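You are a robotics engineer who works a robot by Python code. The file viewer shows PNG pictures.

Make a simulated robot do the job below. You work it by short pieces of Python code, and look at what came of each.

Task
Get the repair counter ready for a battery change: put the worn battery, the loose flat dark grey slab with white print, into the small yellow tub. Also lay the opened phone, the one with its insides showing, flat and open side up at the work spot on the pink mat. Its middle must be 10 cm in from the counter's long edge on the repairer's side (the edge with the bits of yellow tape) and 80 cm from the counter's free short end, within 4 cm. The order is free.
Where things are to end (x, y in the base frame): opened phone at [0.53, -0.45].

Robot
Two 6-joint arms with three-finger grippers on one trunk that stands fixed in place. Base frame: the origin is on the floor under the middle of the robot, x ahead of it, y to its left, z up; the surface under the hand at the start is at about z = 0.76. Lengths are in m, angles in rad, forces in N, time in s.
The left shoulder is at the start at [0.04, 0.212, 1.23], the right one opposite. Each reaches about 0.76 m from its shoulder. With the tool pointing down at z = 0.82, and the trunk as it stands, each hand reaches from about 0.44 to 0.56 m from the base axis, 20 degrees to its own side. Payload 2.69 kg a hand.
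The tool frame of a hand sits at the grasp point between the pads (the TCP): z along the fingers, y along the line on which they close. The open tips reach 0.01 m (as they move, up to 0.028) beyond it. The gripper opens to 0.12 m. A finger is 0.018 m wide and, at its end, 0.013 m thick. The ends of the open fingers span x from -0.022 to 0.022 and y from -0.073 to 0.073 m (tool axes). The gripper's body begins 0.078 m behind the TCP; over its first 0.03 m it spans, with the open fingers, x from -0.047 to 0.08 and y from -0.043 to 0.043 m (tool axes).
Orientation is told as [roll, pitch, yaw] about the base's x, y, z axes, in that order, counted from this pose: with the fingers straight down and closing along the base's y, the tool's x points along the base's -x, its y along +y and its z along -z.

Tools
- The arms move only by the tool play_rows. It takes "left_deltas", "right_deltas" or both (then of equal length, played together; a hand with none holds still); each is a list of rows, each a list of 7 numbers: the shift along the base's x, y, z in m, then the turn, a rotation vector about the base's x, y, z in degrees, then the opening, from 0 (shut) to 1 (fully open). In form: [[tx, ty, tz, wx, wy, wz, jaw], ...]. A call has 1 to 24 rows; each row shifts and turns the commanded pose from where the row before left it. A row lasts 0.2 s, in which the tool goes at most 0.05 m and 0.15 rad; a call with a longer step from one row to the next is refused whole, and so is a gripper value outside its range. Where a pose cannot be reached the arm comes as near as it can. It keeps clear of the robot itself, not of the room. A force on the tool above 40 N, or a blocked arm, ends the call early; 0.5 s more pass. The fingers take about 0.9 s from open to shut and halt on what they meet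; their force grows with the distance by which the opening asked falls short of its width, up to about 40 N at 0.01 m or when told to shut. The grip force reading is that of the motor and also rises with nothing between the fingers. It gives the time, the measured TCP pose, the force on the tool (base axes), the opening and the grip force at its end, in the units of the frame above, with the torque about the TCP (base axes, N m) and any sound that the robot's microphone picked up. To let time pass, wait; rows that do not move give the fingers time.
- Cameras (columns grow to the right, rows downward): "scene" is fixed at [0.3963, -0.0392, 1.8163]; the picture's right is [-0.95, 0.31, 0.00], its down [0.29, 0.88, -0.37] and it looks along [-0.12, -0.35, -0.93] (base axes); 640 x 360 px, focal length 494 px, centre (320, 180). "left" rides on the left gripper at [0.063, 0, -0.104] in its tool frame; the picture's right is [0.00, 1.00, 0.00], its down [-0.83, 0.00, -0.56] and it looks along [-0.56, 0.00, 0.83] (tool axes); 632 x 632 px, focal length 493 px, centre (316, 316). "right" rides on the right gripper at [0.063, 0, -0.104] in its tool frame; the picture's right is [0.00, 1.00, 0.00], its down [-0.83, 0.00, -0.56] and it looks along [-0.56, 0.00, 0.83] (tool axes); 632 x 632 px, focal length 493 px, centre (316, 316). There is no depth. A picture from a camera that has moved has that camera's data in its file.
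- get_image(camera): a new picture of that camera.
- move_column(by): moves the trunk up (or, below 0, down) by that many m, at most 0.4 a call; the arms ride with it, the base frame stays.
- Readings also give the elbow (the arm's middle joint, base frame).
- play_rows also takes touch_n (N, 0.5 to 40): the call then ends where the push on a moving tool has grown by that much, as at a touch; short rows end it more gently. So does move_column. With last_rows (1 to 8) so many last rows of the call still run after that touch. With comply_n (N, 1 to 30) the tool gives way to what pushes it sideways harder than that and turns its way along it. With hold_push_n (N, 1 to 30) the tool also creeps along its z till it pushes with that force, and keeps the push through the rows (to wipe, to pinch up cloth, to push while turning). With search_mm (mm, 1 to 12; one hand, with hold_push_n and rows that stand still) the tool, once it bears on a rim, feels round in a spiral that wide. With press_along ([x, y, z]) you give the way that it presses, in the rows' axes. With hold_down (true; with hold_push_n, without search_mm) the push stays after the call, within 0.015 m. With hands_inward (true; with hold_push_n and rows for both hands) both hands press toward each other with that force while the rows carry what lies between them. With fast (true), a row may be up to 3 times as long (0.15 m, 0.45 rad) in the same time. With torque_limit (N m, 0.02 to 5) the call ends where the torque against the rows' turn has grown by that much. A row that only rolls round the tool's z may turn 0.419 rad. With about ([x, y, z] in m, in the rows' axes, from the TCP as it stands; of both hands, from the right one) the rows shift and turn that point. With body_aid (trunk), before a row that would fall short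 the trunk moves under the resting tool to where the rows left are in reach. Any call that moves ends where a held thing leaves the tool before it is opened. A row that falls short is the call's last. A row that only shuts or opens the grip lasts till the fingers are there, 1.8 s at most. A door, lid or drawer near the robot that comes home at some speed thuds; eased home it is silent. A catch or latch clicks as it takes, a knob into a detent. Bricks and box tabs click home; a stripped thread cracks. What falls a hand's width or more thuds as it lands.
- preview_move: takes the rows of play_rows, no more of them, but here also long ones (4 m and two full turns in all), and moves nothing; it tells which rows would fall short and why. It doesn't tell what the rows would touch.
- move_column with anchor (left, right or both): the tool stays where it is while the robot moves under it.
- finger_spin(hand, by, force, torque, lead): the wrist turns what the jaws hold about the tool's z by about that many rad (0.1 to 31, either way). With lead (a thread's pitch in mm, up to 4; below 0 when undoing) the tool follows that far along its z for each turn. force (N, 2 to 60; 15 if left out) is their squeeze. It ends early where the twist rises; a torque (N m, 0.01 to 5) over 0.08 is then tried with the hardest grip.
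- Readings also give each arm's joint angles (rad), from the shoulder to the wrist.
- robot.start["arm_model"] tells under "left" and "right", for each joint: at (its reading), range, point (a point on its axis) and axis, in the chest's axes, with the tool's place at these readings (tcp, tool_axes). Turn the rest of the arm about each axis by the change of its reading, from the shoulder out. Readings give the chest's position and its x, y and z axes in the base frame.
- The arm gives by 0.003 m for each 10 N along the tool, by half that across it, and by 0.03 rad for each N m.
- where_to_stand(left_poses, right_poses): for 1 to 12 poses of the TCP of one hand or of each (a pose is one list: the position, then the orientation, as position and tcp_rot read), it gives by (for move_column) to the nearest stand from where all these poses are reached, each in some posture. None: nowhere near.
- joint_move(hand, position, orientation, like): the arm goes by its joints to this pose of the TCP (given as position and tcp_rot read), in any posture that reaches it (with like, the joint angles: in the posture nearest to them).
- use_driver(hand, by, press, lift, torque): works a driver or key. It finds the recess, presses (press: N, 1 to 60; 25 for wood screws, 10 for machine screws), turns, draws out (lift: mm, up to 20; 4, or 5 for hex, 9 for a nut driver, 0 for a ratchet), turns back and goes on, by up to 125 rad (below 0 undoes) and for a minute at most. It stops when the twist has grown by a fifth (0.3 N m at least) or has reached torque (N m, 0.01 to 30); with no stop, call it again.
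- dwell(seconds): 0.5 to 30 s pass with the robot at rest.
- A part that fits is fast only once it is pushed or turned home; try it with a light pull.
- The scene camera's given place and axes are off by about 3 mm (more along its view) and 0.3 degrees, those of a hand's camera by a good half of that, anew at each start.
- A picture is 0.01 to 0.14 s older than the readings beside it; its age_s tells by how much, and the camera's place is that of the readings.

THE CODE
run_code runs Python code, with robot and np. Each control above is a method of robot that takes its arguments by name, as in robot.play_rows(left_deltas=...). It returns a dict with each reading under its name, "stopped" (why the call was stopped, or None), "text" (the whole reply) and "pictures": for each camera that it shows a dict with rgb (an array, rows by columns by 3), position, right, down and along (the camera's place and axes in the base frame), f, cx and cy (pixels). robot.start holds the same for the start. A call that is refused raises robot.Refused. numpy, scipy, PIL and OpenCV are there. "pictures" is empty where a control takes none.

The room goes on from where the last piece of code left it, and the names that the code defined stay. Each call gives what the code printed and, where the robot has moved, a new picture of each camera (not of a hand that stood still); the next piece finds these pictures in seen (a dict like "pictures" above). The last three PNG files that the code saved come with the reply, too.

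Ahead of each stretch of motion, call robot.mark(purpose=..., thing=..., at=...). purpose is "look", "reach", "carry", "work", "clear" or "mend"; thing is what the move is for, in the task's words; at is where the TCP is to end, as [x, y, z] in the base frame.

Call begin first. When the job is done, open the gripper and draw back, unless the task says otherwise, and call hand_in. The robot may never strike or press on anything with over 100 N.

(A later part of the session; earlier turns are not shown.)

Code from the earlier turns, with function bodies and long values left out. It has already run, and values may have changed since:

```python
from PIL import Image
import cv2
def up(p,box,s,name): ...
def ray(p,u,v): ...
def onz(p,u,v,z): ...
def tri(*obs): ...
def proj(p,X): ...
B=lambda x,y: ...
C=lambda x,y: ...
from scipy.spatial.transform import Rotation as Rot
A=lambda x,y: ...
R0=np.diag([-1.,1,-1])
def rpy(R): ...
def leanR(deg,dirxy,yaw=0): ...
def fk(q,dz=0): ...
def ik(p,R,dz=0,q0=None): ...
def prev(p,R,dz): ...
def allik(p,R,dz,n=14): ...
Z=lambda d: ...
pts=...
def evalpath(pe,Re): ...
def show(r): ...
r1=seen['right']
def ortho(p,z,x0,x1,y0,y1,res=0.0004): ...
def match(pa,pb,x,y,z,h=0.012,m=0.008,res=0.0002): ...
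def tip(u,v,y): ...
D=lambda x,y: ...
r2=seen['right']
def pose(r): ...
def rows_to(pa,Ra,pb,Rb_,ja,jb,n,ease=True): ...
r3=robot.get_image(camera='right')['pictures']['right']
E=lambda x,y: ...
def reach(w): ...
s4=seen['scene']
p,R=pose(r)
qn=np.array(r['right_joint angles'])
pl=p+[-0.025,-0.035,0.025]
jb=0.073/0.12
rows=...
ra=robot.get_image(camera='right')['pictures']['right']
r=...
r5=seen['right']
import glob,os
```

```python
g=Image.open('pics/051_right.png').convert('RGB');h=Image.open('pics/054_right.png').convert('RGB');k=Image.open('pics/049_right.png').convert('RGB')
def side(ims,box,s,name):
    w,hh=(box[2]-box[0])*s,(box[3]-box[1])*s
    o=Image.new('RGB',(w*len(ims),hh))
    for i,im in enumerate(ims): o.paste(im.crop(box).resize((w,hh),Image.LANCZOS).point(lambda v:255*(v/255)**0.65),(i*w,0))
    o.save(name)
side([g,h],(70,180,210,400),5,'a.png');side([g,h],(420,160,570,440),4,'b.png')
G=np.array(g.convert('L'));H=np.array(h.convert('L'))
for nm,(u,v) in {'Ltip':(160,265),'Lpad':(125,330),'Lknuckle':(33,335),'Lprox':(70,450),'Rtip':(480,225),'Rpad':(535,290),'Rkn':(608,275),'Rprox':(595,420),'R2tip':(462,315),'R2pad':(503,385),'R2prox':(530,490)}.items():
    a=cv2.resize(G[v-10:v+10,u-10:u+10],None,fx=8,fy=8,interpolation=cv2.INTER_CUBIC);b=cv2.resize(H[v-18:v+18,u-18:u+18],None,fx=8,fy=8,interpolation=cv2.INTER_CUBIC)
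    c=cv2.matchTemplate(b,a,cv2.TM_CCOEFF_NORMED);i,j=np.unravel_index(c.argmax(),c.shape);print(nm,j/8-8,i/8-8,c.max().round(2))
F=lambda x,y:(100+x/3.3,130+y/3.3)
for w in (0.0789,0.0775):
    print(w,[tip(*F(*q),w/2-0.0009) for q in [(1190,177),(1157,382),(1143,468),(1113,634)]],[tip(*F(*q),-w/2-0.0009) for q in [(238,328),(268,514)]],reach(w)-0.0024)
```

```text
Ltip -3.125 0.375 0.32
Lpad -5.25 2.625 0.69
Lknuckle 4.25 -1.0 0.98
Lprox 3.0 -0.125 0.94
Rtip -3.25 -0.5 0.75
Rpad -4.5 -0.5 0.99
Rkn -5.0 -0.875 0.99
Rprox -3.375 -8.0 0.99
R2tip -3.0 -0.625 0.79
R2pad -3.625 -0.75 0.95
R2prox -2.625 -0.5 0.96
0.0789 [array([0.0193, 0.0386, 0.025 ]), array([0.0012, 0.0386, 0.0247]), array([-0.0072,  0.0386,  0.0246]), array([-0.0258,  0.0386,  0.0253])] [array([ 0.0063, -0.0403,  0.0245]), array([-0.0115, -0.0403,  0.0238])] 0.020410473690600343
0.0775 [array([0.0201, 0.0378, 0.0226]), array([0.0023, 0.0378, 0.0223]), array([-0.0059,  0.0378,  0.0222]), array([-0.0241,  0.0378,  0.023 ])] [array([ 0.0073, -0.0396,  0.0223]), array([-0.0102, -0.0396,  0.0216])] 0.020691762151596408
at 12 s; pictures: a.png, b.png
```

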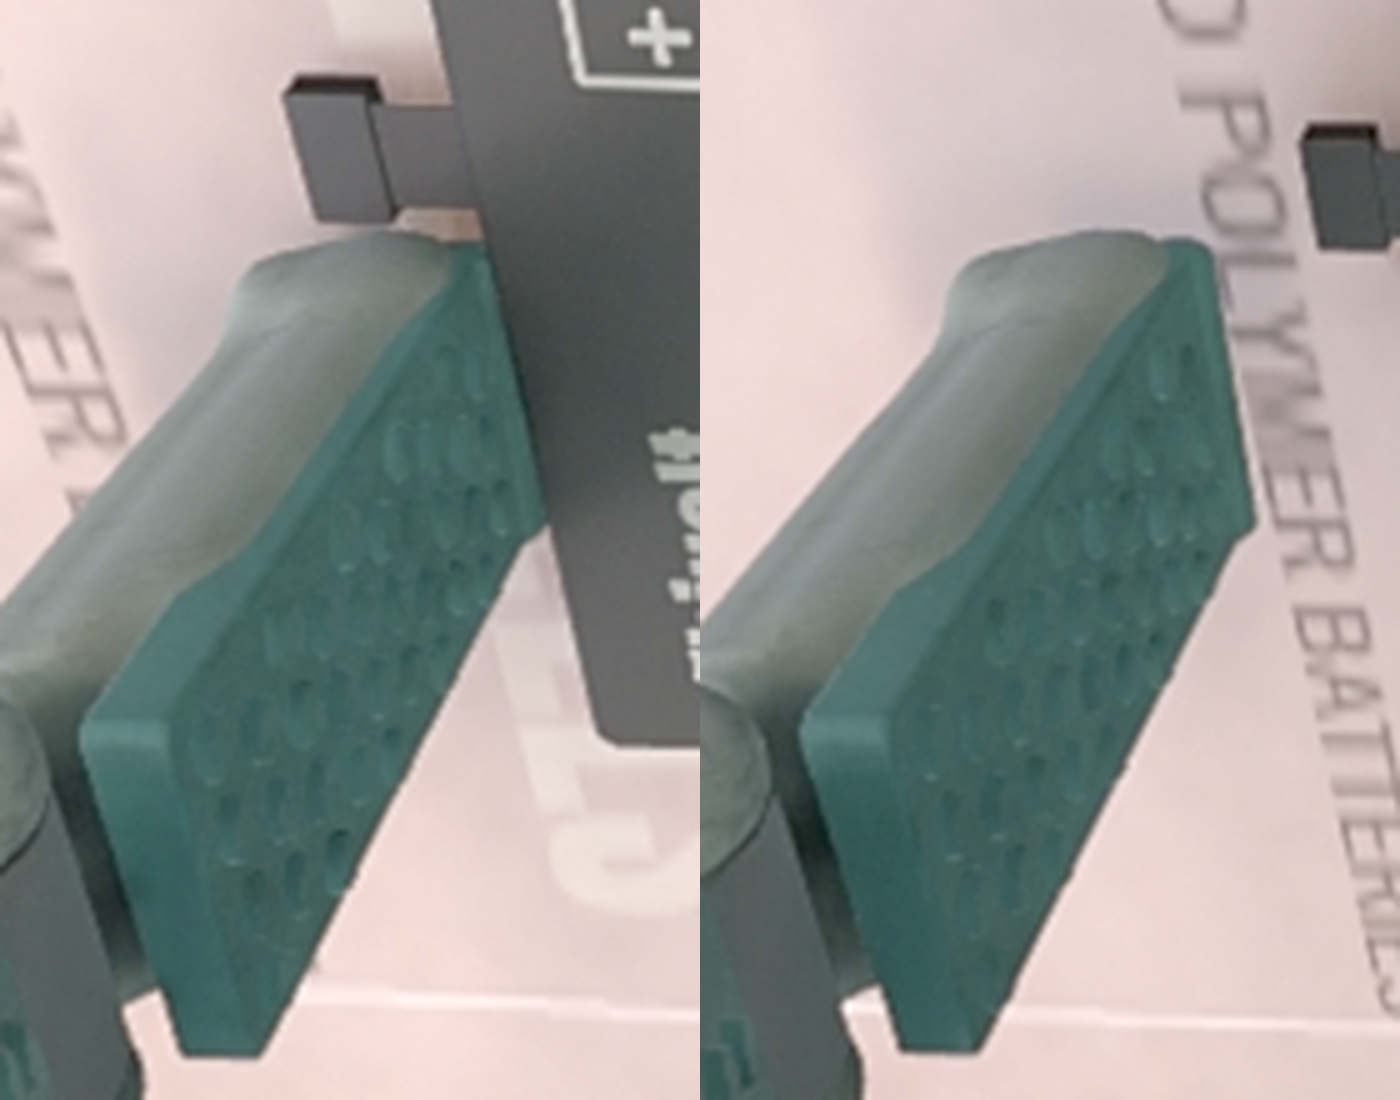

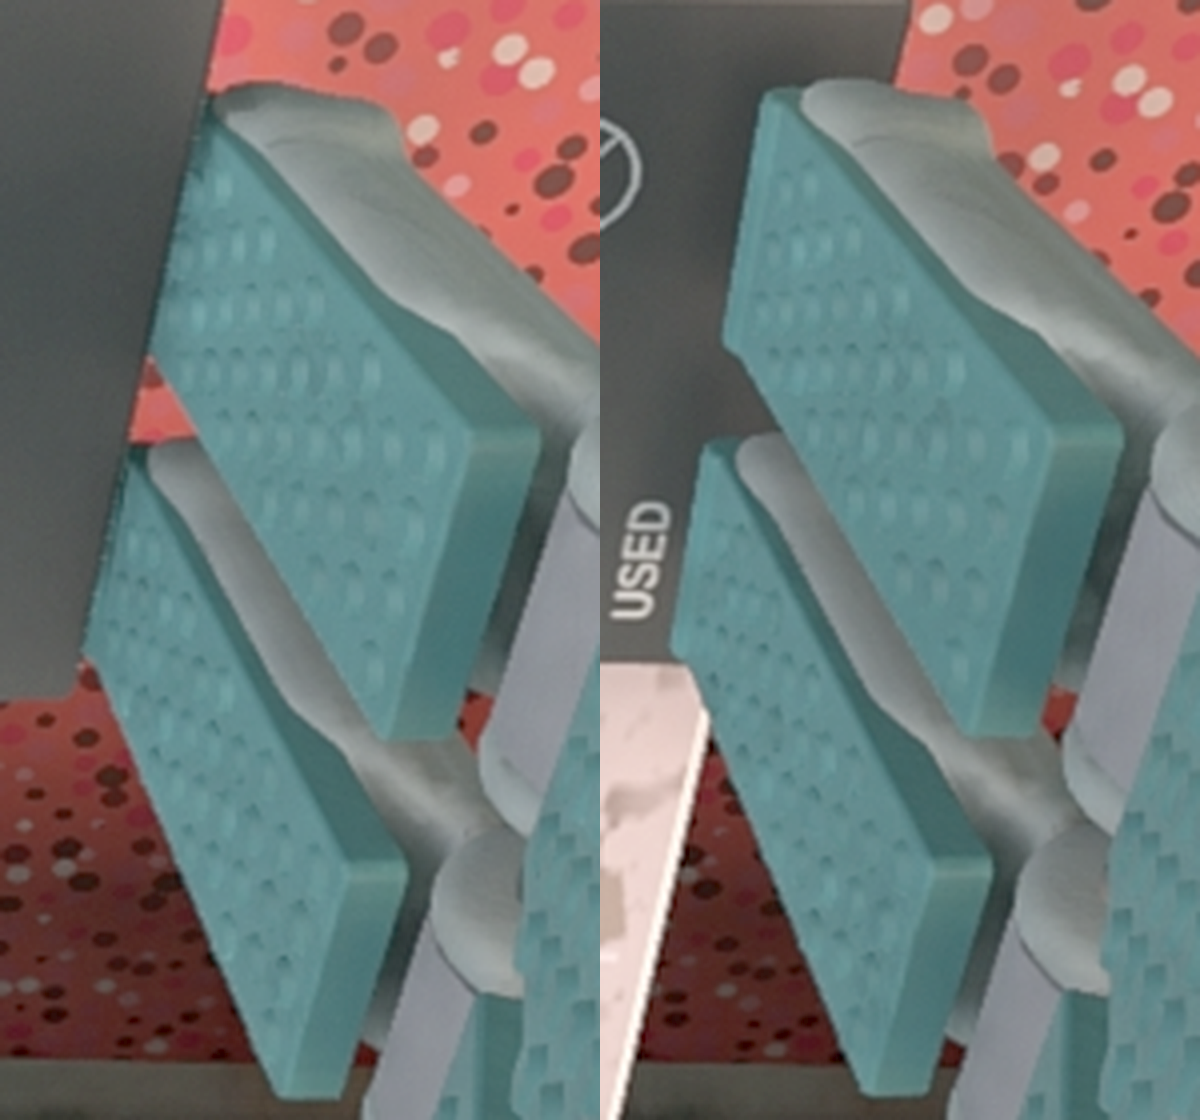

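```python
import json
def load(n):
    j=json.load(open(f'pics/{n}.json'));j['rgb']=np.array(Image.open(f'pics/{n}.png').convert('RGB'))
    for a in('position','right','down','along'): j[a]=np.array(j[a])
    return j
rt,rgp=load('049_right'),load('051_right')
def scale(pa,pb,z,box):
    a=cv2.cvtColor(ortho(pa,z,*box,0.0002),cv2.COLOR_RGB2GRAY).astype('f4');b=cv2.cvtColor(ortho(pb,z,*box,0.0002),cv2.COLOR_RGB2GRAY).astype('f4')
    hp=lambda x,s:cv2.GaussianBlur(x,(0,0),s)-cv2.GaussianBlur(x,(0,0),25)
    W=np.eye(2,3,dtype='f4')
    for s in (8,4,2): cc,W=cv2.findTransformECC(hp(a,s),hp(b,s),W,cv2.MOTION_AFFINE,(3,200,1e-6))
    k=W[1,1];ha=pa['position'][2];hb=pb['position'][2]
    zz=(k*hb/(hb-z)-ha/(ha-z))/(k/(hb-z)-1/(ha-z))
    return round(cc,2),W[:,:2].round(4).ravel(),round(zz,4)
for nm,pb in (('r2',r2),('r3',r3),('rt',rt),('rg',rgp)):
    print(nm,pb['position'],'bat',scale(r1,pb,0.763,(0.534,0.590,-0.408,-0.334)),'mat',scale(r1,pb,0.759,(0.502,0.528,-0.445,-0.349)))
print(r5['position'],scale(r1,r5,0.759,(0.49,0.518,-0.445,-0.349)))
up(r5,(190,140,290,240),12,'a.png')
```

```text
r2 [ 0.4595 -0.3602  0.9238] bat (0.97, array([ 1.0017, -0.0016,  0.0024,  1.0017], dtype=float32), np.float64(0.7636)) mat (0.97, array([ 1.0014e+00, -1.1000e-03,  1.0000e-03,  9.9870e-01], dtype=float32), np.float64(0.7585))
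Traceback (most recent call last):
  File "code20", line 17, in <module>
    print(nm,pb['position'],'bat',scale(r1,pb,0.763,(0.534,0.590,-0.408,-0.334)),'mat',scale(r1,pb,0.759,(0.502,0.528,-0.445,-0.349)))
                                                                                       ~~~~~^^^^^^^^^^^^^^^^^^^^^^^^^^^^^^^^^^^^^^^^^
  File "code20", line 12, in scale
    for s in (8,4,2): cc,W=cv2.findTransformECC(hp(a,s),hp(b,s),W,cv2.MOTION_AFFINE,(3,200,1e-6))
                           ~~~~~~~~~~~~~~~~~~~~^^^^^^^^^^^^^^^^^^^^^^^^^^^^^^^^^^^^^^^^^^^^^^^^^^
cv2.error: OpenCV(4.12.0) /io/opencv/modules/video/src/ecc.cpp:589: error: (-7:Iterations do not converge) The algorithm stopped before its convergence. The correlation is going to be minimized. Images may be uncorrelated or non-overlapped in function 'findTransformECC'
at 12 s; pictures: none, as the robot has not moved
```

```python
for nm,pb in (('r2',r2),('r3',r3),('rt',rt),('rg',rgp)):
    print(nm,pb['position'],'bat',scale(r1,pb,0.763,(0.534,0.590,-0.406,-0.337)))
print(r5['position'],scale(r1,r5,0.759,(0.495,0.518,-0.445,-0.349)))
up(r5,(190,140,290,240),12,'a.png')
side([k,Image.fromarray(np.asarray(r3['rgb']).astype('uint8'))],(70,180,210,330),5,'b.png')
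```

```text
r2 [ 0.4595 -0.3602  0.9238] bat (0.97, array([ 1.0013, -0.0011,  0.0024,  1.0015], dtype=float32), np.float64(0.7636))
r3 [ 0.4876 -0.3659  0.8879] bat (0.97, array([ 1.003 , -0.0019,  0.0035,  1.0029], dtype=float32), np.float64(0.7636))
rt [ 0.4887 -0.3664  0.876 ] bat (0.96, array([ 1.0039, -0.0015,  0.0033,  1.0052], dtype=float32), np.float64(0.7639))
rg [ 0.4886 -0.3674  0.8784] bat (0.95, array([ 1.0015, -0.0056,  0.0118,  1.0021], dtype=float32), np.float64(0.7634))
[ 0.4677 -0.3925  0.8935] (0.96, array([ 0.9952, -0.0011,  0.0031,  0.9899], dtype=float32), np.float64(0.7564))
at 12 s; pictures: a.png, b.png
```

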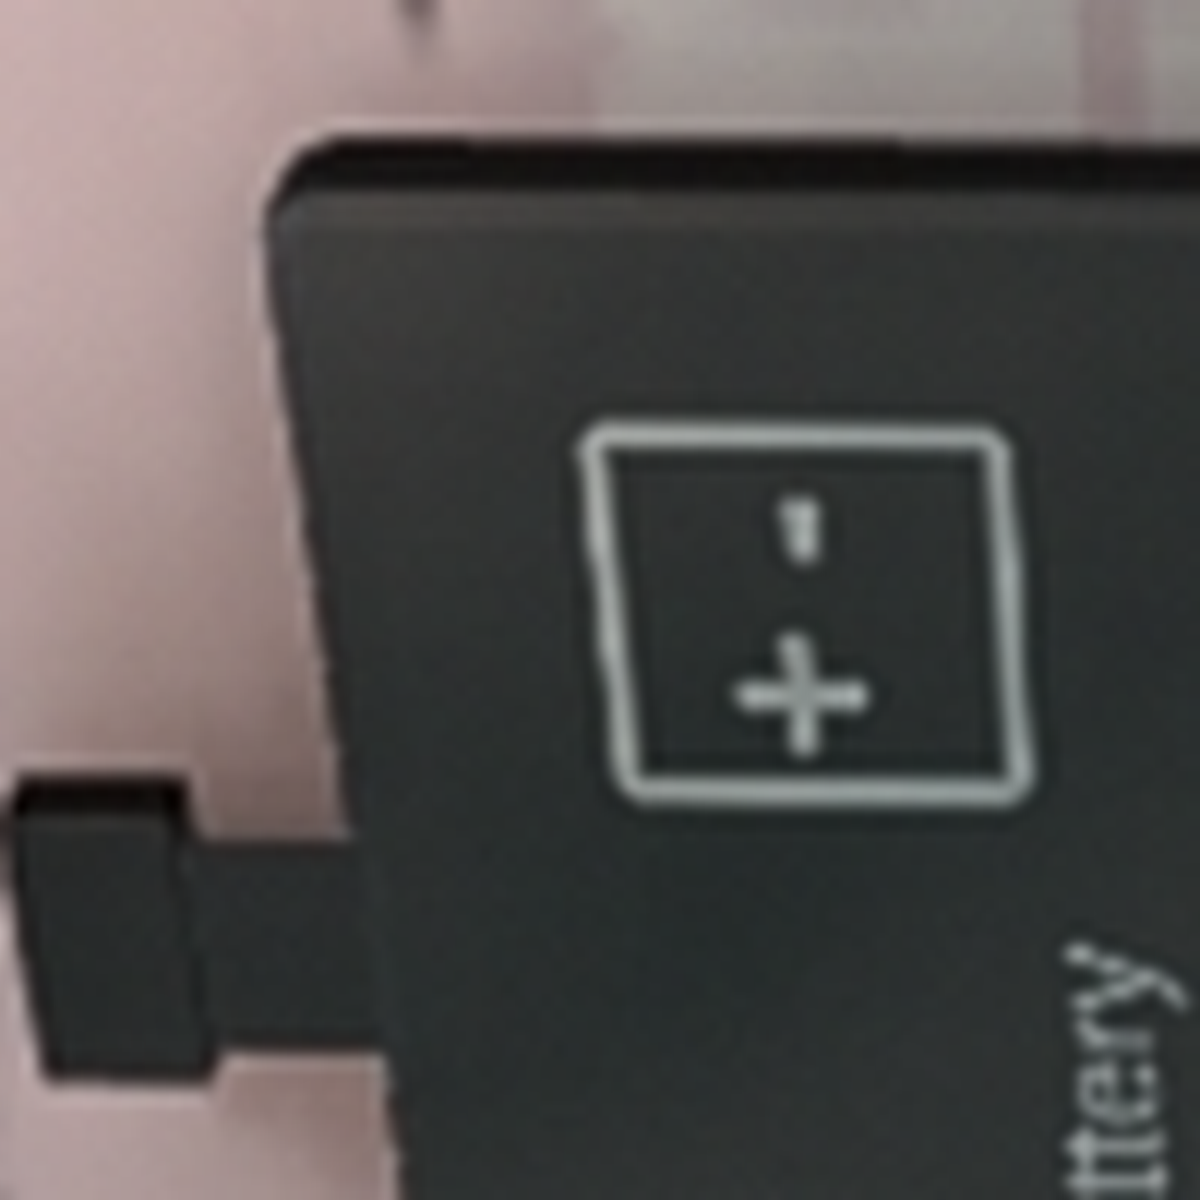

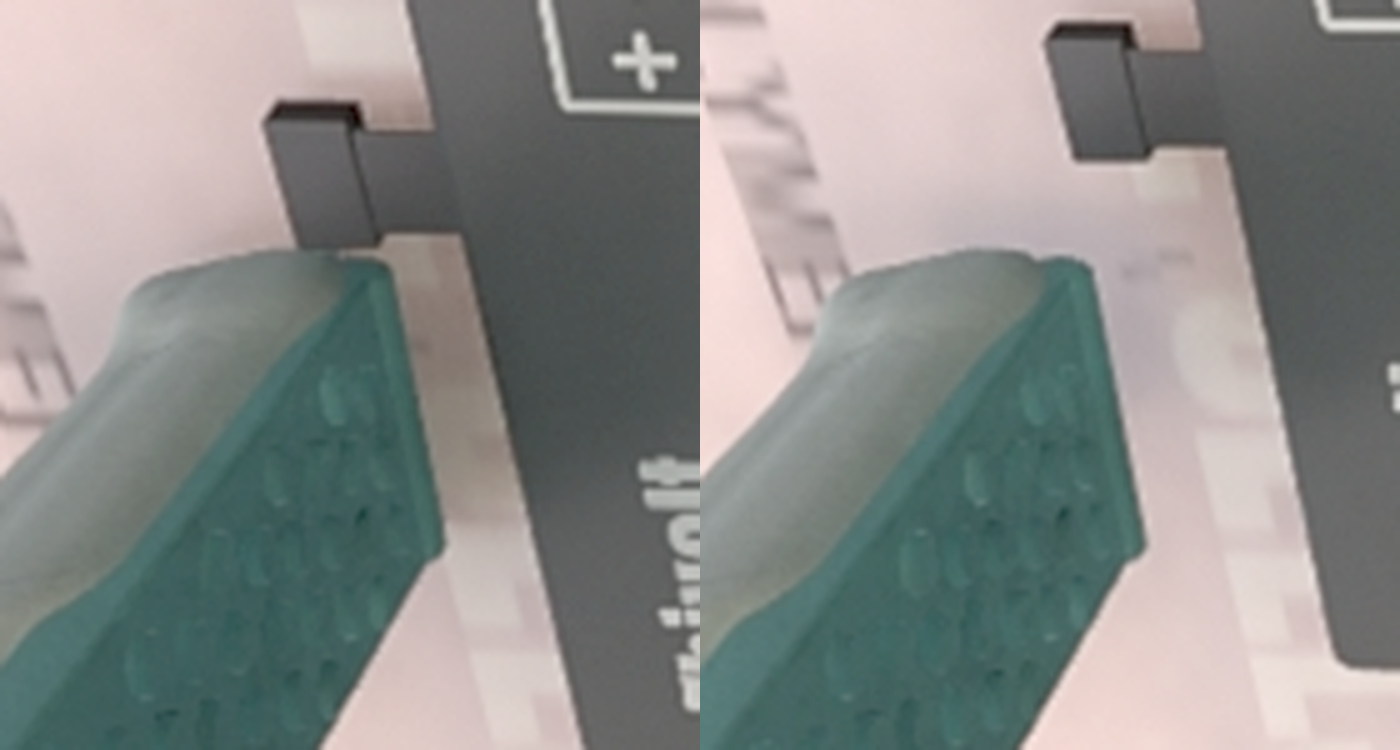

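```python
print([onz(r5,*F(*q),0.7632).round(4) for q in [(369,92),(1313,98),(445,632),(311,331),(357,329)]])
print('edge',[onz(r5,*q,0.758).round(4) for q in [(523,5),(496,140),(433,350),(398,550)]])
p,R=pose(r);qn=np.array(r['right_joint angles'])
for pit,rol in ((-0.085,-0.02),(-0.095,-0.02),(-0.105,-0.02)):
    Rg=Rot.from_euler('xyz',[rol,pit,0.0])
    t=np.array([0.5555,-0.3845,0.778])
    print(pit,ik(t,Rg,-0.129,qn),[(t+Rg.apply(R0@np.array(c))).round(4) for c in [(0.0079,-0.0439,0.0195),(-0.0097,-0.0439,0.0195),(0.0208,0.0421,0.0195),(-0.023,0.0421,0.0195)]])
```

```text
[array([ 0.5229, -0.4249,  0.7632]), array([ 0.5228, -0.3469,  0.7632]), array([ 0.5827, -0.4252,  0.7632]), array([ 0.5458, -0.4335,  0.7632]), array([ 0.5456, -0.4292,  0.7632])]
edge [array([ 0.4877, -0.3481,  0.758 ]), array([ 0.5194, -0.3469,  0.758 ]), array([ 0.6003, -0.352 ,  0.758 ]), array([ 0.7696, -0.3477,  0.758 ])]
-0.085 (array([ 1.24251452,  0.32211424,  0.        ,  0.25989394,  0.10919661,
       -1.43140434, -0.31101526]), np.float64(2.796298076746354e-10)) [array([ 0.5492, -0.4288,  0.7588]), array([ 0.5667, -0.4288,  0.7603]), array([ 0.5365, -0.3428,  0.756 ]), array([ 0.5801, -0.3428,  0.7597])]
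-0.095 (array([ 1.17907901,  0.32628209,  0.        ,  0.39089158,  0.13151881,
       -1.49191072, -0.30006963]), np.float64(2.2308267441247113e-08)) [array([ 0.5494, -0.4288,  0.7587]), array([ 0.5669, -0.4288,  0.7604]), array([ 0.5367, -0.3428,  0.7558]), array([ 0.5803, -0.3428,  0.7599])]
-0.105 (array([ 1.14453629,  0.32962165,  0.        ,  0.46075895,  0.14553271,
       -1.51894069, -0.29336907]), np.float64(5.9005358878167365e-12)) [array([ 0.5496, -0.4288,  0.7587]), array([ 0.5671, -0.4288,  0.7605]), array([ 0.5369, -0.3428,  0.7556]), array([ 0.5805, -0.3428,  0.7602])]
at 12 s; pictures: none, as the robot has not moved
```

```python
robot.mark(purpose='mend',thing='worn battery',at=[0.556,-0.385,0.778])
Rg=Rot.from_euler('xyz',[-0.02,-0.10,0.0]);jo=0.087/0.12
rows=rows_to(p,R,np.array([0.5553,-0.3848,0.790]),Rg,jo,jo,3)
r=robot.play_rows(right_deltas=rows);show(r)
r6=robot.get_image(camera='right')['pictures']['right'];up(r6,(90,110,550,380),3.3,'a.png')
```

```text
{'stopped': None, 'time': 13.0, 'right_position': [0.5578, -0.3847, 0.7902], 'right_tcp_rot': [-0.021, -0.101, 0.003], 'right_force': [0.6, 0.0, 0.1], 'right_torque': [0.0, 0.01, 0.0], 'right_grip_width': 0.0873, 'right_finger_force': 0.0, 'right_joint angles': [1.162, 0.332, 0.0, 0.476, 0.141, -1.553, -0.297], 'right_elbow': [0.3084, -0.3065, 1.0164], 'chest position': [0.0003, 0.0004, 1.1009]}
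right joints allow a turn about the tool's z of: [3.316, -2.618]
at 13 s; pictures: scene, right, a.png
```

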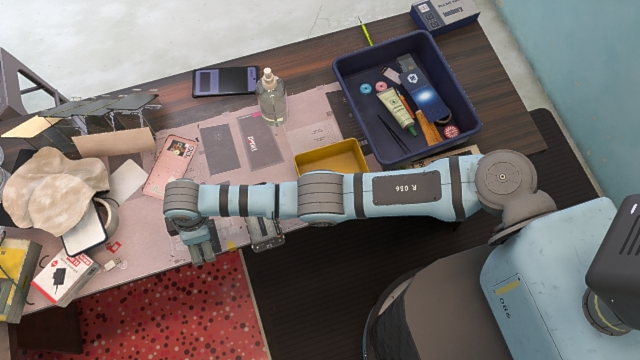

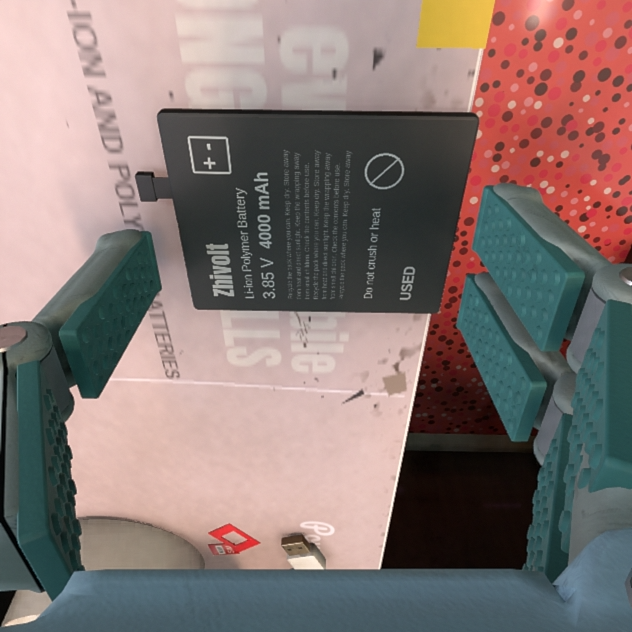

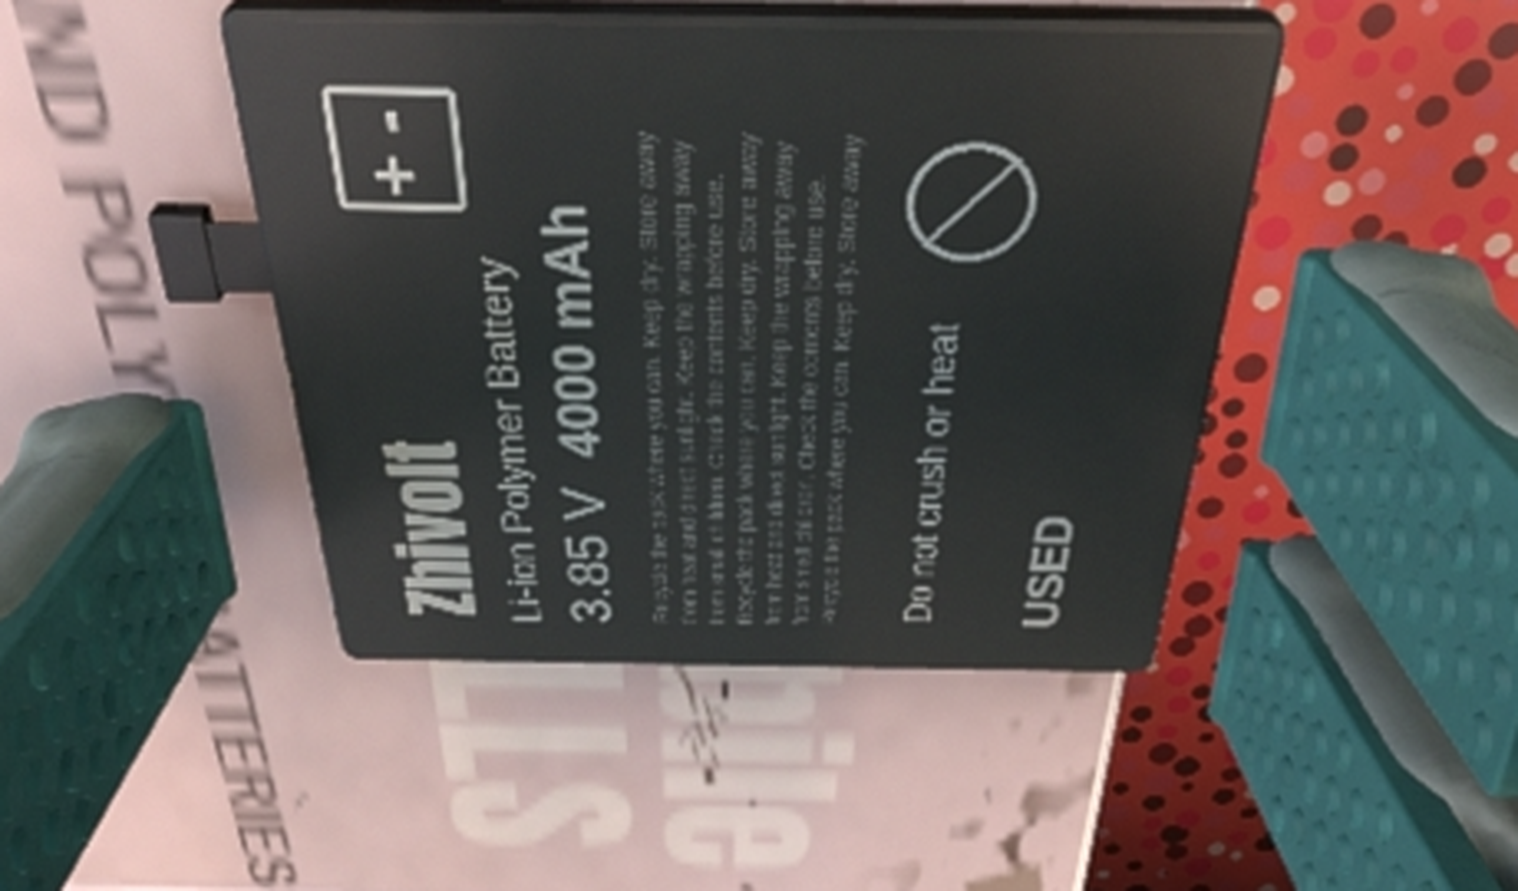

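```python
Gc=lambda x,y:(90+x/3.3,110+y/3.3)
print([onz(r6,*Gc(*q),0.7632).round(4) for q in [(220,20),(1285,28),(342,655),(1155,668),(166,302),(222,300)]],[onz(r6,*Gc(*q),0.758).round(4) for q in [(1122,680),(1257,2)]])
robot.mark(purpose='mend',thing='worn battery',at=[0.557,-0.385,0.778])
rows=[[-0.001,0,-0.0035,0,0,0,jo],[0,0,-0.003,0,0,0,jo]]+[[0,0,-0.001,0,0,0,jo]]*11
r=robot.play_rows(right_deltas=rows,touch_n=4);show(r)
r7=robot.get_image(camera='right')['pictures']['right'];up(r7,(90,110,550,380),3.3,'a.png')
```

```text
[array([ 0.5244, -0.4259,  0.7632]), array([ 0.5239, -0.3473,  0.7632]), array([ 0.5848, -0.426 ,  0.7632]), array([ 0.5845, -0.3467,  0.7632]), array([ 0.5473, -0.435 ,  0.7632]), array([ 0.5471, -0.4303,  0.7632])] [array([ 0.5904, -0.3482,  0.758 ]), array([ 0.5237, -0.3483,  0.758 ])]
{'stopped': "stopped in row 8 (right hand): the force on the tool changed by as much as was asked; the commanded pose now lies on the row's line, as far along as the tool got", 'time': 15.0, 'right_position': [0.556, -0.3853, 0.7818], 'right_tcp_rot': [-0.026, -0.102, 0.005], 'right_force': [-0.4, 1.3, 1.8], 'right_torque': [-0.1, 0.03, 0.02], 'right_grip_width': 0.0875, 'right_finger_force': 0.1, 'right_joint angles': [1.155, 0.33, 0.0, 0.454, 0.138, -1.522, -0.298], 'right_elbow': [0.3056, -0.308, 1.0137], 'chest position': [-0.0001, 0.0007, 1.1009]}
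right joints allow a turn about the tool's z of: [3.316, -2.618]
stopped in row 8 (right hand): the force on the tool changed by as much as was asked; the commanded pose now lies on the row's line, as far along as the tool got
at 15 s; pictures: scene, right, a.png
```

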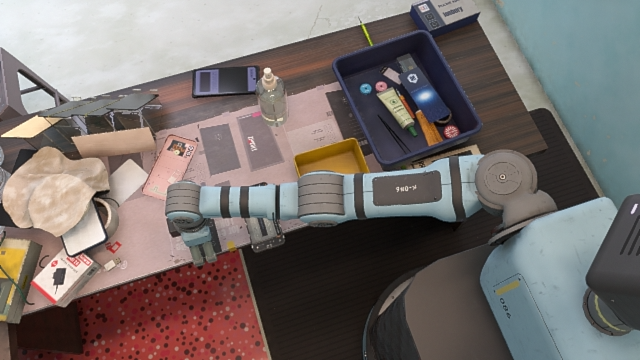

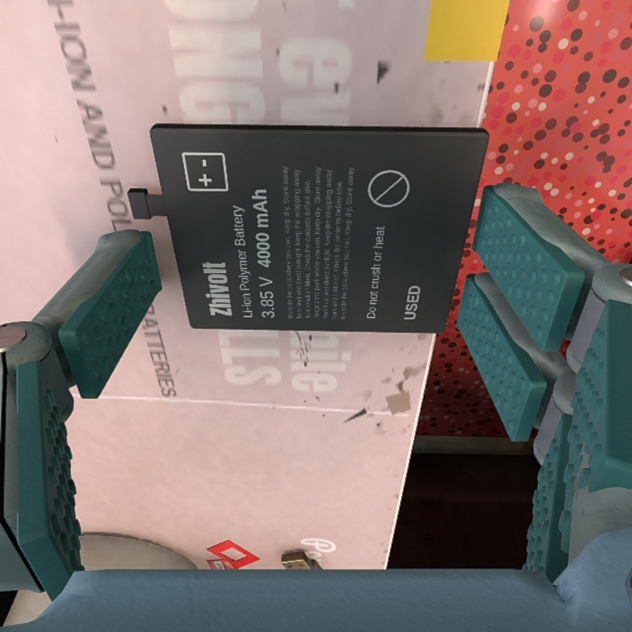

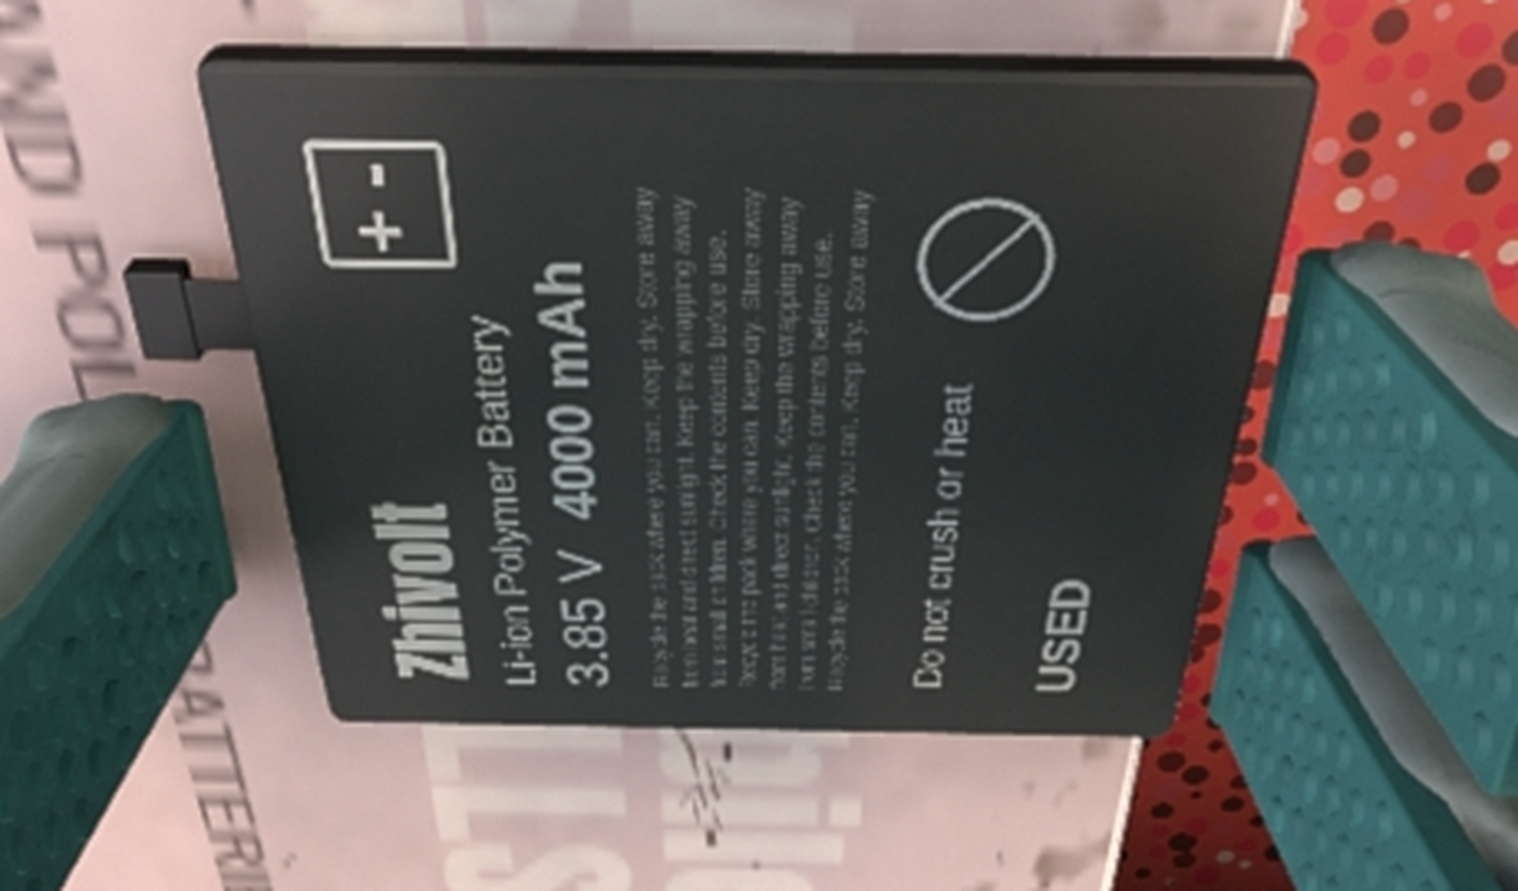

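```python
robot.mark(purpose='mend',thing='worn battery',at=[0.538,-0.358,0.784])
jl=0.075/0.12
rows=[[0,0.002,0.001,0,0,0,0.083/0.12],[0,0.002,0.001,0,0,0,jl],[0,0,0,0,0,0,jl]]
r=robot.play_rows(right_deltas=rows);show(r)
r8=robot.get_image(camera='right')['pictures']['right'];up(r8,(90,110,550,380),3.3,'a.png')
if r['stopped'] is None and r['right_finger_force']>5:
    p,R=pose(r)
    r=robot.play_rows(right_deltas=rows_to(p,R,p+[-0.018,0.0225,0.0005],R,jl,jl,5));show(r)
```

```text
{'stopped': None, 'time': 15.7, 'right_position': [0.5552, -0.3827, 0.7832], 'right_tcp_rot': [-0.029, -0.102, 0.004], 'right_force': [-1.2, -1.6, 1.4], 'right_torque': [-0.06, 0.06, -0.03], 'right_grip_width': 0.0793, 'right_finger_force': 16.3, 'right_joint angles': [1.134, 0.325, 0.0, 0.508, 0.138, -1.555, -0.284], 'right_elbow': [0.3049, -0.3068, 1.0088], 'chest position': [-0.0001, 0.0006, 1.1009]}
right joints allow a turn about the tool's z of: [3.142, -2.618]
{'stopped': None, 'time': 17.0, 'right_position': [0.5377, -0.359, 0.7842], 'right_tcp_rot': [-0.026, -0.102, 0.003], 'right_force': [0.6, -0.2, 1.0], 'right_torque': [-0.06, 0.04, 0.0], 'right_grip_width': 0.0793, 'right_finger_force': 16.0, 'right_joint angles': [0.953, 0.307, 0.0, 0.885, 0.178, -1.749, -0.204], 'right_elbow': [0.2872, -0.3008, 0.9628], 'chest position': [0.0002, 0.0003, 1.1009]}
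right joints allow a turn about the tool's z of: [3.142, -2.793]
at 17 s; pictures: scene, right, a.png
```

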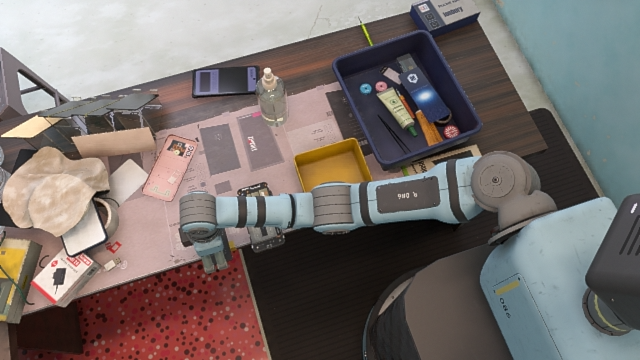

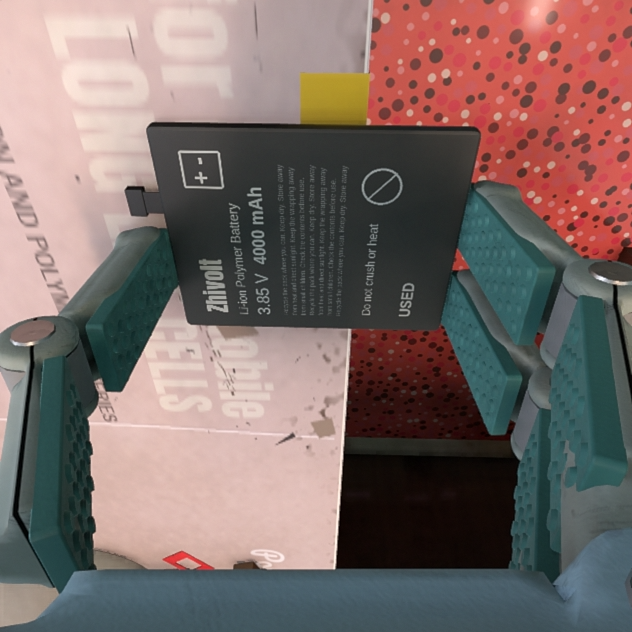

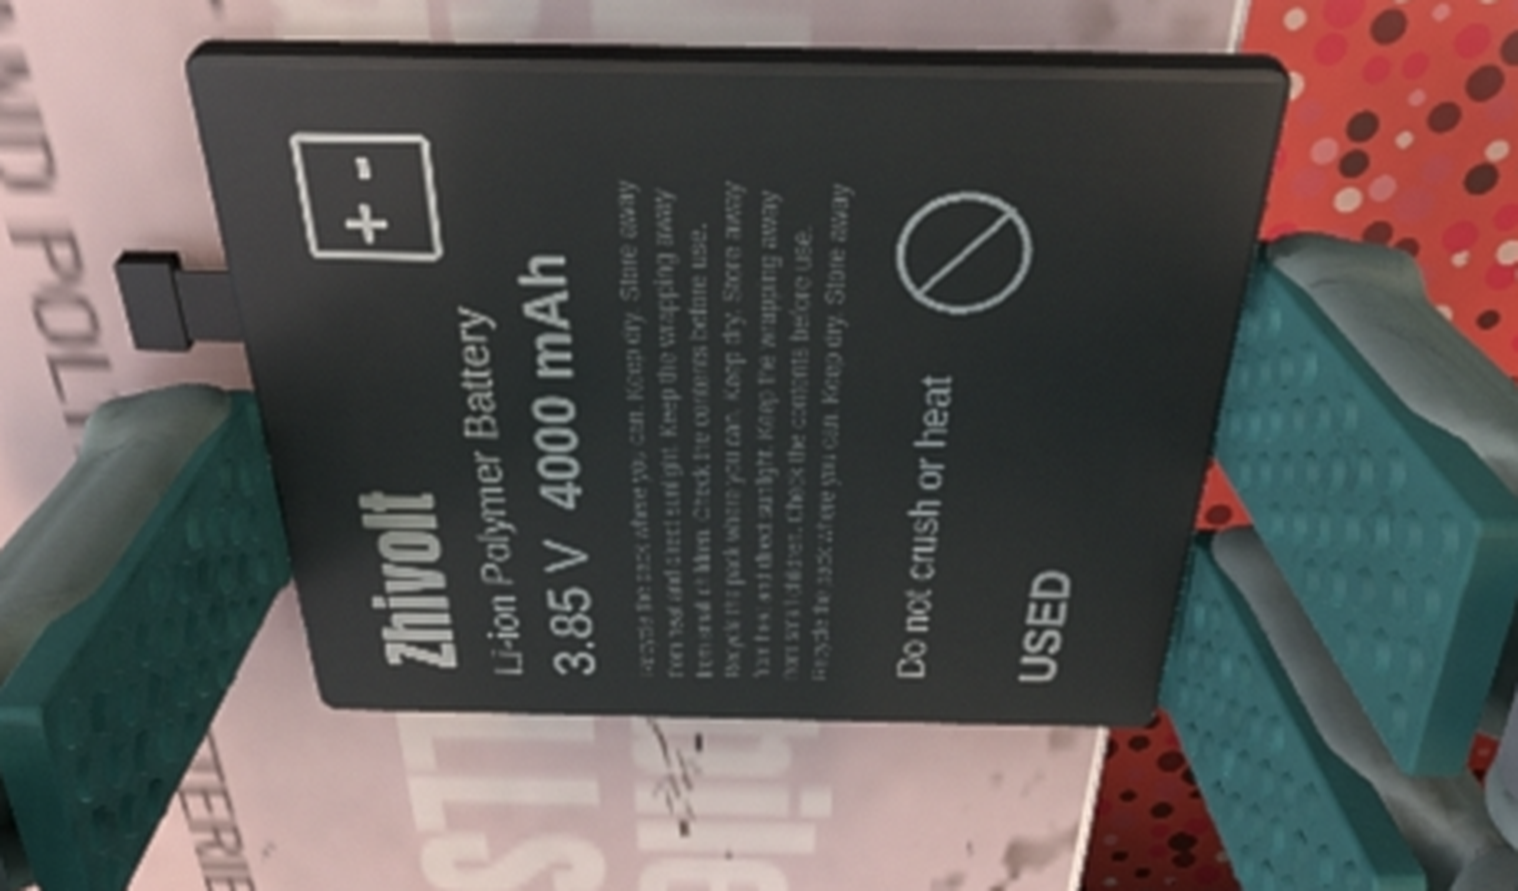

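```python
r9=seen['right']
cs=np.array([onz(r9,*q,0.7636) for q in [(146,127),(481,132),(187,324),(441,331)]]);print(cs.round(4),cs.mean(0))
print('edge',[onz(r9,*q,0.759).round(4) for q in [(372,30),(351,345),(343,450)]])
p,R=pose(r);qn=np.array(r['right_joint angles'])
Rs=Rot.from_euler('x',-18,degrees=True)*Z(-90)
gx=cs.mean(0)[0]-0.0012
pg=np.array([gx,-0.3255,0.7824])
print(ik(pg,Rs,-0.129,qn+[0,0,0,0,0,0,1.5]))
def path(keys,ns):
    rows=[]
    for (a,b,n) in zip(keys[:-1],keys[1:],ns): rows+=rows_to(a[0],a[1],b[0],b[1],a[2],b[2],n,ease=False)
    return rows
j1=0.092/0.12;j2=0.078/0.12
keys=[(p,R,j1),(p,R,j1),(p+[0,0,0.016],R,j1),(pg+[0,0,0.022],Rs,j2)]
rows=path(keys,[1,2,12])
print(robot.preview_move(right_deltas=rows+[[0,0,-0.024,0,0,0,j2]])['text'])
def simrows(p,R,q,dz,rows,pr=True):
    for w in rows:
        p=p+w[:3];R=Rot.from_rotvec(w[3:6],degrees=True)*R;q,e=ik(p,R,dz,q);h=w[6]*0.06
        low=min((p+R.apply(R0@[x,y,reach(2*h)]))[2] for x,y in [(.022,h),(-.022,h),(.022,h+.013),(-.022,h+.013),(.009,-h-.013),(-.009,-h-.013)])
        if pr: print(p.round(3),q.round(2),round(e,4),'low',round(low,4),'elb',fk(q,dz)[2][3].round(2))
    return p,R,q
_=simrows(p,R,qn,-0.129,rows)
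```

```text
[[ 0.5043 -0.4002  0.7636]
 [ 0.5043 -0.3219  0.7636]
 [ 0.5652 -0.4004  0.7636]
 [ 0.5658 -0.3209  0.7636]] [ 0.53490363 -0.36081977  0.7636    ]
edge [array([ 0.4845, -0.3484,  0.759 ]), array([ 0.5769, -0.3482,  0.759 ]), array([ 0.6358, -0.3485,  0.759 ])]
(array([ 0.96987493,  0.09658072,  0.        ,  0.85267366, -0.26542676,
       -1.79189848,  1.42913678]), np.float64(3.8713335829340916e-10))
every row is in reach
[ 0.538 -0.359  0.784] [ 0.96  0.31  0.    0.88  0.18 -1.75 -0.21] 0.0 low 0.7608 elb [ 0.28 -0.3   0.96]
[ 0.538 -0.359  0.792] [ 0.97  0.31  0.    0.9   0.18 -1.77 -0.2 ] 0.0 low 0.7688 elb [ 0.29 -0.3   0.96]
[ 0.538 -0.359  0.8  ] [ 0.97  0.31  0.    0.91  0.18 -1.8  -0.2 ] 0.0 low 0.7768 elb [ 0.29 -0.3   0.97]
[ 0.537 -0.356  0.801] [ 0.95  0.3   0.    0.96  0.15 -1.81 -0.06] 0.0 low 0.7759 elb [ 0.28 -0.3   0.96]
[ 0.537 -0.353  0.801] [ 0.93  0.28  0.    1.    0.12 -1.82  0.08] 0.0 low 0.7751 elb [ 0.28 -0.29  0.96]
[ 0.537 -0.351  0.801] [ 0.92  0.27  0.    1.03  0.08 -1.83  0.21] 0.0 low 0.7745 elb [ 0.28 -0.29  0.95]
[ 0.536 -0.348  0.802] [ 0.91  0.25  0.    1.05  0.04 -1.83  0.35] 0.0 low 0.774 elb [ 0.28 -0.28  0.95]
[ 0.536 -0.345  0.802] [ 0.91  0.23  0.    1.06 -0.   -1.84  0.48] 0.0 low 0.7737 elb [ 0.28 -0.28  0.95]
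[ 0.536 -0.342  0.802] [ 0.91  0.21  0.    1.07 -0.05 -1.85  0.61] 0.0 low 0.7735 elb [ 0.28 -0.27  0.95]
[ 0.535 -0.339  0.803] [ 0.91  0.19  0.    1.06 -0.09 -1.85  0.74] 0.0 low 0.7735 elb [ 0.28 -0.27  0.95]
[ 0.535 -0.337  0.803] [ 0.92  0.17  0.    1.05 -0.13 -1.86  0.87] 0.0 low 0.7737 elb [ 0.29 -0.26  0.95]
[ 0.535 -0.334  0.803] [ 0.93  0.15  0.    1.02 -0.17 -1.86  1.  ] 0.0 low 0.774 elb [ 0.29 -0.25  0.95]
[ 0.534 -0.331  0.804] [ 0.95  0.13  0.    0.99 -0.21 -1.86  1.14] 0.0 low 0.7744 elb [ 0.29 -0.25  0.95]
[ 0.534 -0.328  0.804] [ 0.97  0.11  0.    0.95 -0.24 -1.86  1.27] 0.0 low 0.775 elb [ 0.3  -0.24  0.96]
[ 0.534 -0.326  0.804] [ 0.99  0.1   0.    0.9  -0.27 -1.86  1.41] 0.0 low 0.7757 elb [ 0.3  -0.24  0.96]
at 17 s; pictures: scene
```

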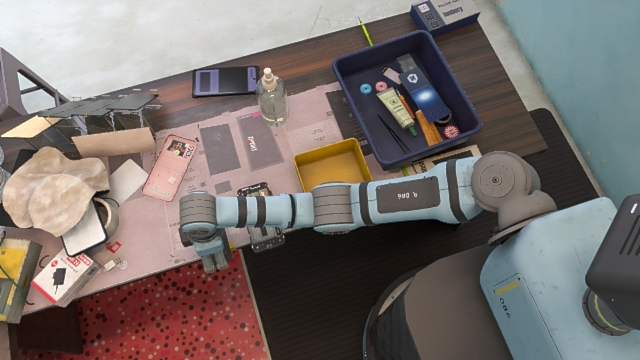

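```python
keys=[(p,R,j1),(p,R,j1),(p+[0,0,0.019],R,j1),(pg+[0,0,0.023],Rs,j2)]
rows=path(keys,[1,2,12])
robot.mark(purpose='mend',thing='worn battery',at=pg.tolist())
r=robot.play_rows(right_deltas=rows);show(r)
```

```text
{'stopped': None, 'time': 20.8, 'right_position': [0.5343, -0.3256, 0.8047], 'right_tcp_rot': [0.0, -0.313, -1.569], 'right_force': [0.2, 0.2, -0.4], 'right_torque': [-0.01, 0.0, -0.01], 'right_grip_width': 0.0783, 'right_finger_force': 0.0, 'right_joint angles': [0.99, 0.098, 0.0, 0.906, -0.271, -1.861, 1.407], 'right_elbow': [0.2997, -0.2406, 0.9634], 'chest position': [0.0003, 0.0003, 1.1009]}
right joints allow a turn about the tool's z of: [1.571, -4.363]
at 21 s; pictures: scene, right
```

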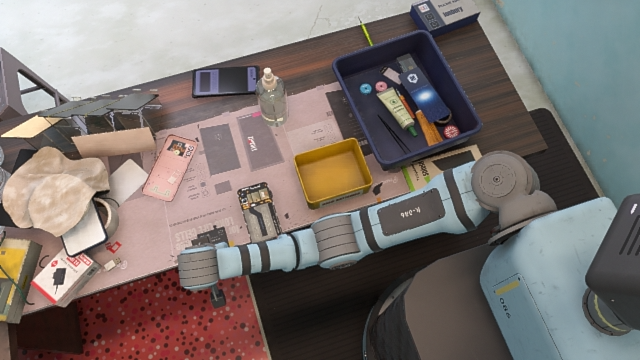

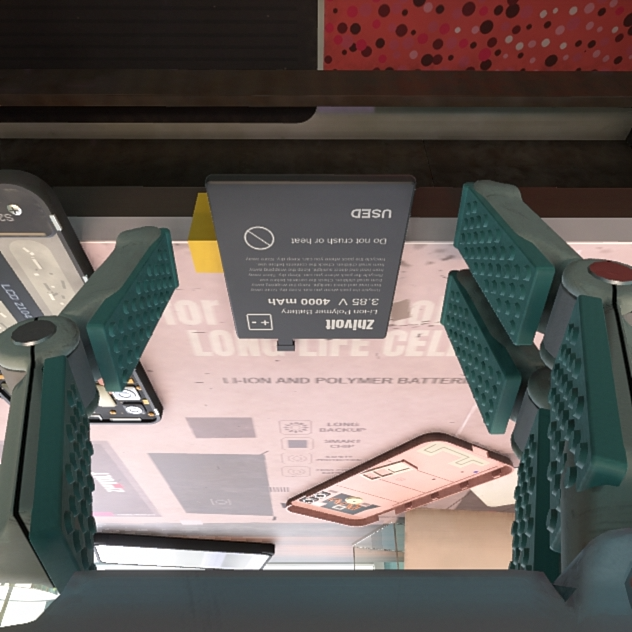

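```python
r10=seen['right'];s10=seen['scene']
print([onz(r10,*q,0.7636).round(4) for q in [(205,181),(416,182),(237,338),(387,338)]],'edge',[onz(r10,*q,0.759).round(4) for q in [(180,241),(430,243)]])
print(tri((r10,205,181),(r9,481,132)),tri((r10,416,182),(r9,441,331)),tri((r10,237,338),(r9,146,127)),tri((r10,188.5,241),(r9,369,73)),tri((r10,196,272),(r9,301,73)))
j3=0.071/0.12
robot.mark(purpose='mend',thing='worn battery',at=pg.tolist())
rows=[[0,0,-0.005,0,0,0,j3],[0,0,-0.005,0,0,0,j3],[0,0,-0.005,0,0,0,j3],[0,0,-0.003,0,0,0,j3]]+[[0,0,-0.0012,0,0,0,j3]]*8
r=robot.play_rows(right_deltas=rows,touch_n=3);show(r)
```

```text
[array([ 0.5027, -0.3219,  0.7636]), array([ 0.5643, -0.322 ,  0.7636]), array([ 0.5025, -0.4004,  0.7636]), array([ 0.565 , -0.4001,  0.7636])] edge [array([ 0.4886, -0.35  ,  0.759 ]), array([ 0.5744, -0.3505,  0.759 ])]
(array([ 0.5034, -0.3218,  0.7643]), [0.0007, 0.0007]) (array([ 0.5642, -0.3212,  0.765 ]), [0.0003, 0.0003]) (array([ 0.5032, -0.3993,  0.7649]), [0.0007, 0.0007]) (array([ 0.4924, -0.3484,  0.7608]), [0.0003, 0.0003]) (array([ 0.4923, -0.3635,  0.7611]), [0.0005, 0.0005])
{'stopped': "stopped in row 12 (right hand): the force on the tool changed by as much as was asked; the commanded pose now lies on the row's line, as far along as the tool got", 'time': 24.0, 'right_position': [0.5355, -0.3255, 0.7782], 'right_tcp_rot': [0.003, -0.314, -1.571], 'right_force': [-1.5, 0.8, 0.7], 'right_torque': [-0.05, -0.06, 0.0], 'right_grip_width': 0.0711, 'right_finger_force': 0.2, 'right_joint angles': [0.969, 0.094, 0.0, 0.843, -0.265, -1.778, 1.433], 'right_elbow': [0.2983, -0.24, 0.9591], 'chest position': [0.0, 0.0006, 1.1009]}
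right joints allow a turn about the tool's z of: [1.571, -4.363]
stopped in row 12 (right hand): the force on the tool changed by as much as was asked; the commanded pose now lies on the row's line, as far along as the tool got
at 24 s; pictures: scene, right
```

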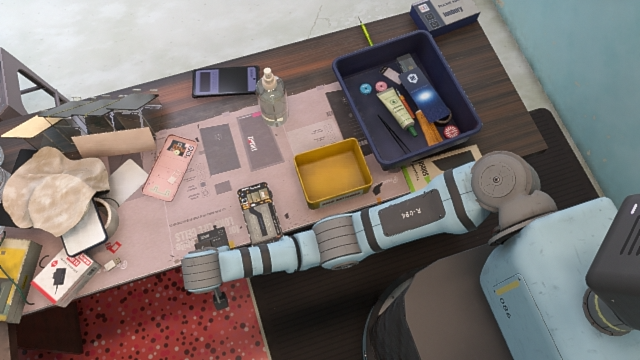

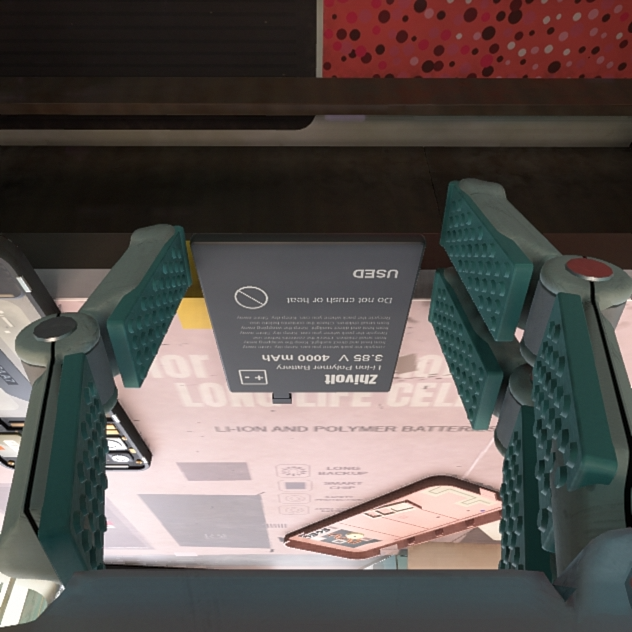

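```python
jb=0.0545/0.12
robot.mark(purpose='mend',thing='worn battery',at=[0.5343,-0.328,0.7815])
rows=[[-0.0008,-0.001,0.002,0,0,0,j3],[-0.0003,-0.0012,0.0013,0,0,0,0.067/0.12],[0,0,0,0,0,0,jb],[0,0,0,0,0,0,jb]]
r=robot.play_rows(right_deltas=rows);show(r)
r11=robot.get_image(camera='right')['pictures']['right']
side([Image.fromarray(np.asarray(r11['rgb']).astype('uint8'))],(120,160,510,430),4,'a.png')
```

```text
{'stopped': None, 'time': 25.3, 'right_position': [0.5324, -0.3259, 0.7822], 'right_tcp_rot': [0.003, -0.314, -1.571], 'right_force': [-0.6, 0.3, 0.3], 'right_mean force': [0.23, -0.12, 0.51], 'right_torque': [0.0, 0.0, -0.03], 'right_grip_width': 0.0623, 'right_finger_force': 23.7, 'right_joint angles': [0.965, 0.099, 0.0, 0.862, -0.264, -1.792, 1.426], 'right_elbow': [0.296, -0.2373, 0.9582], 'chest position': [0.0001, 0.0005, 1.1009]}
right joints allow a turn about the tool's z of: [1.571, -4.363]
at 25 s; pictures: scene, right, a.png
```

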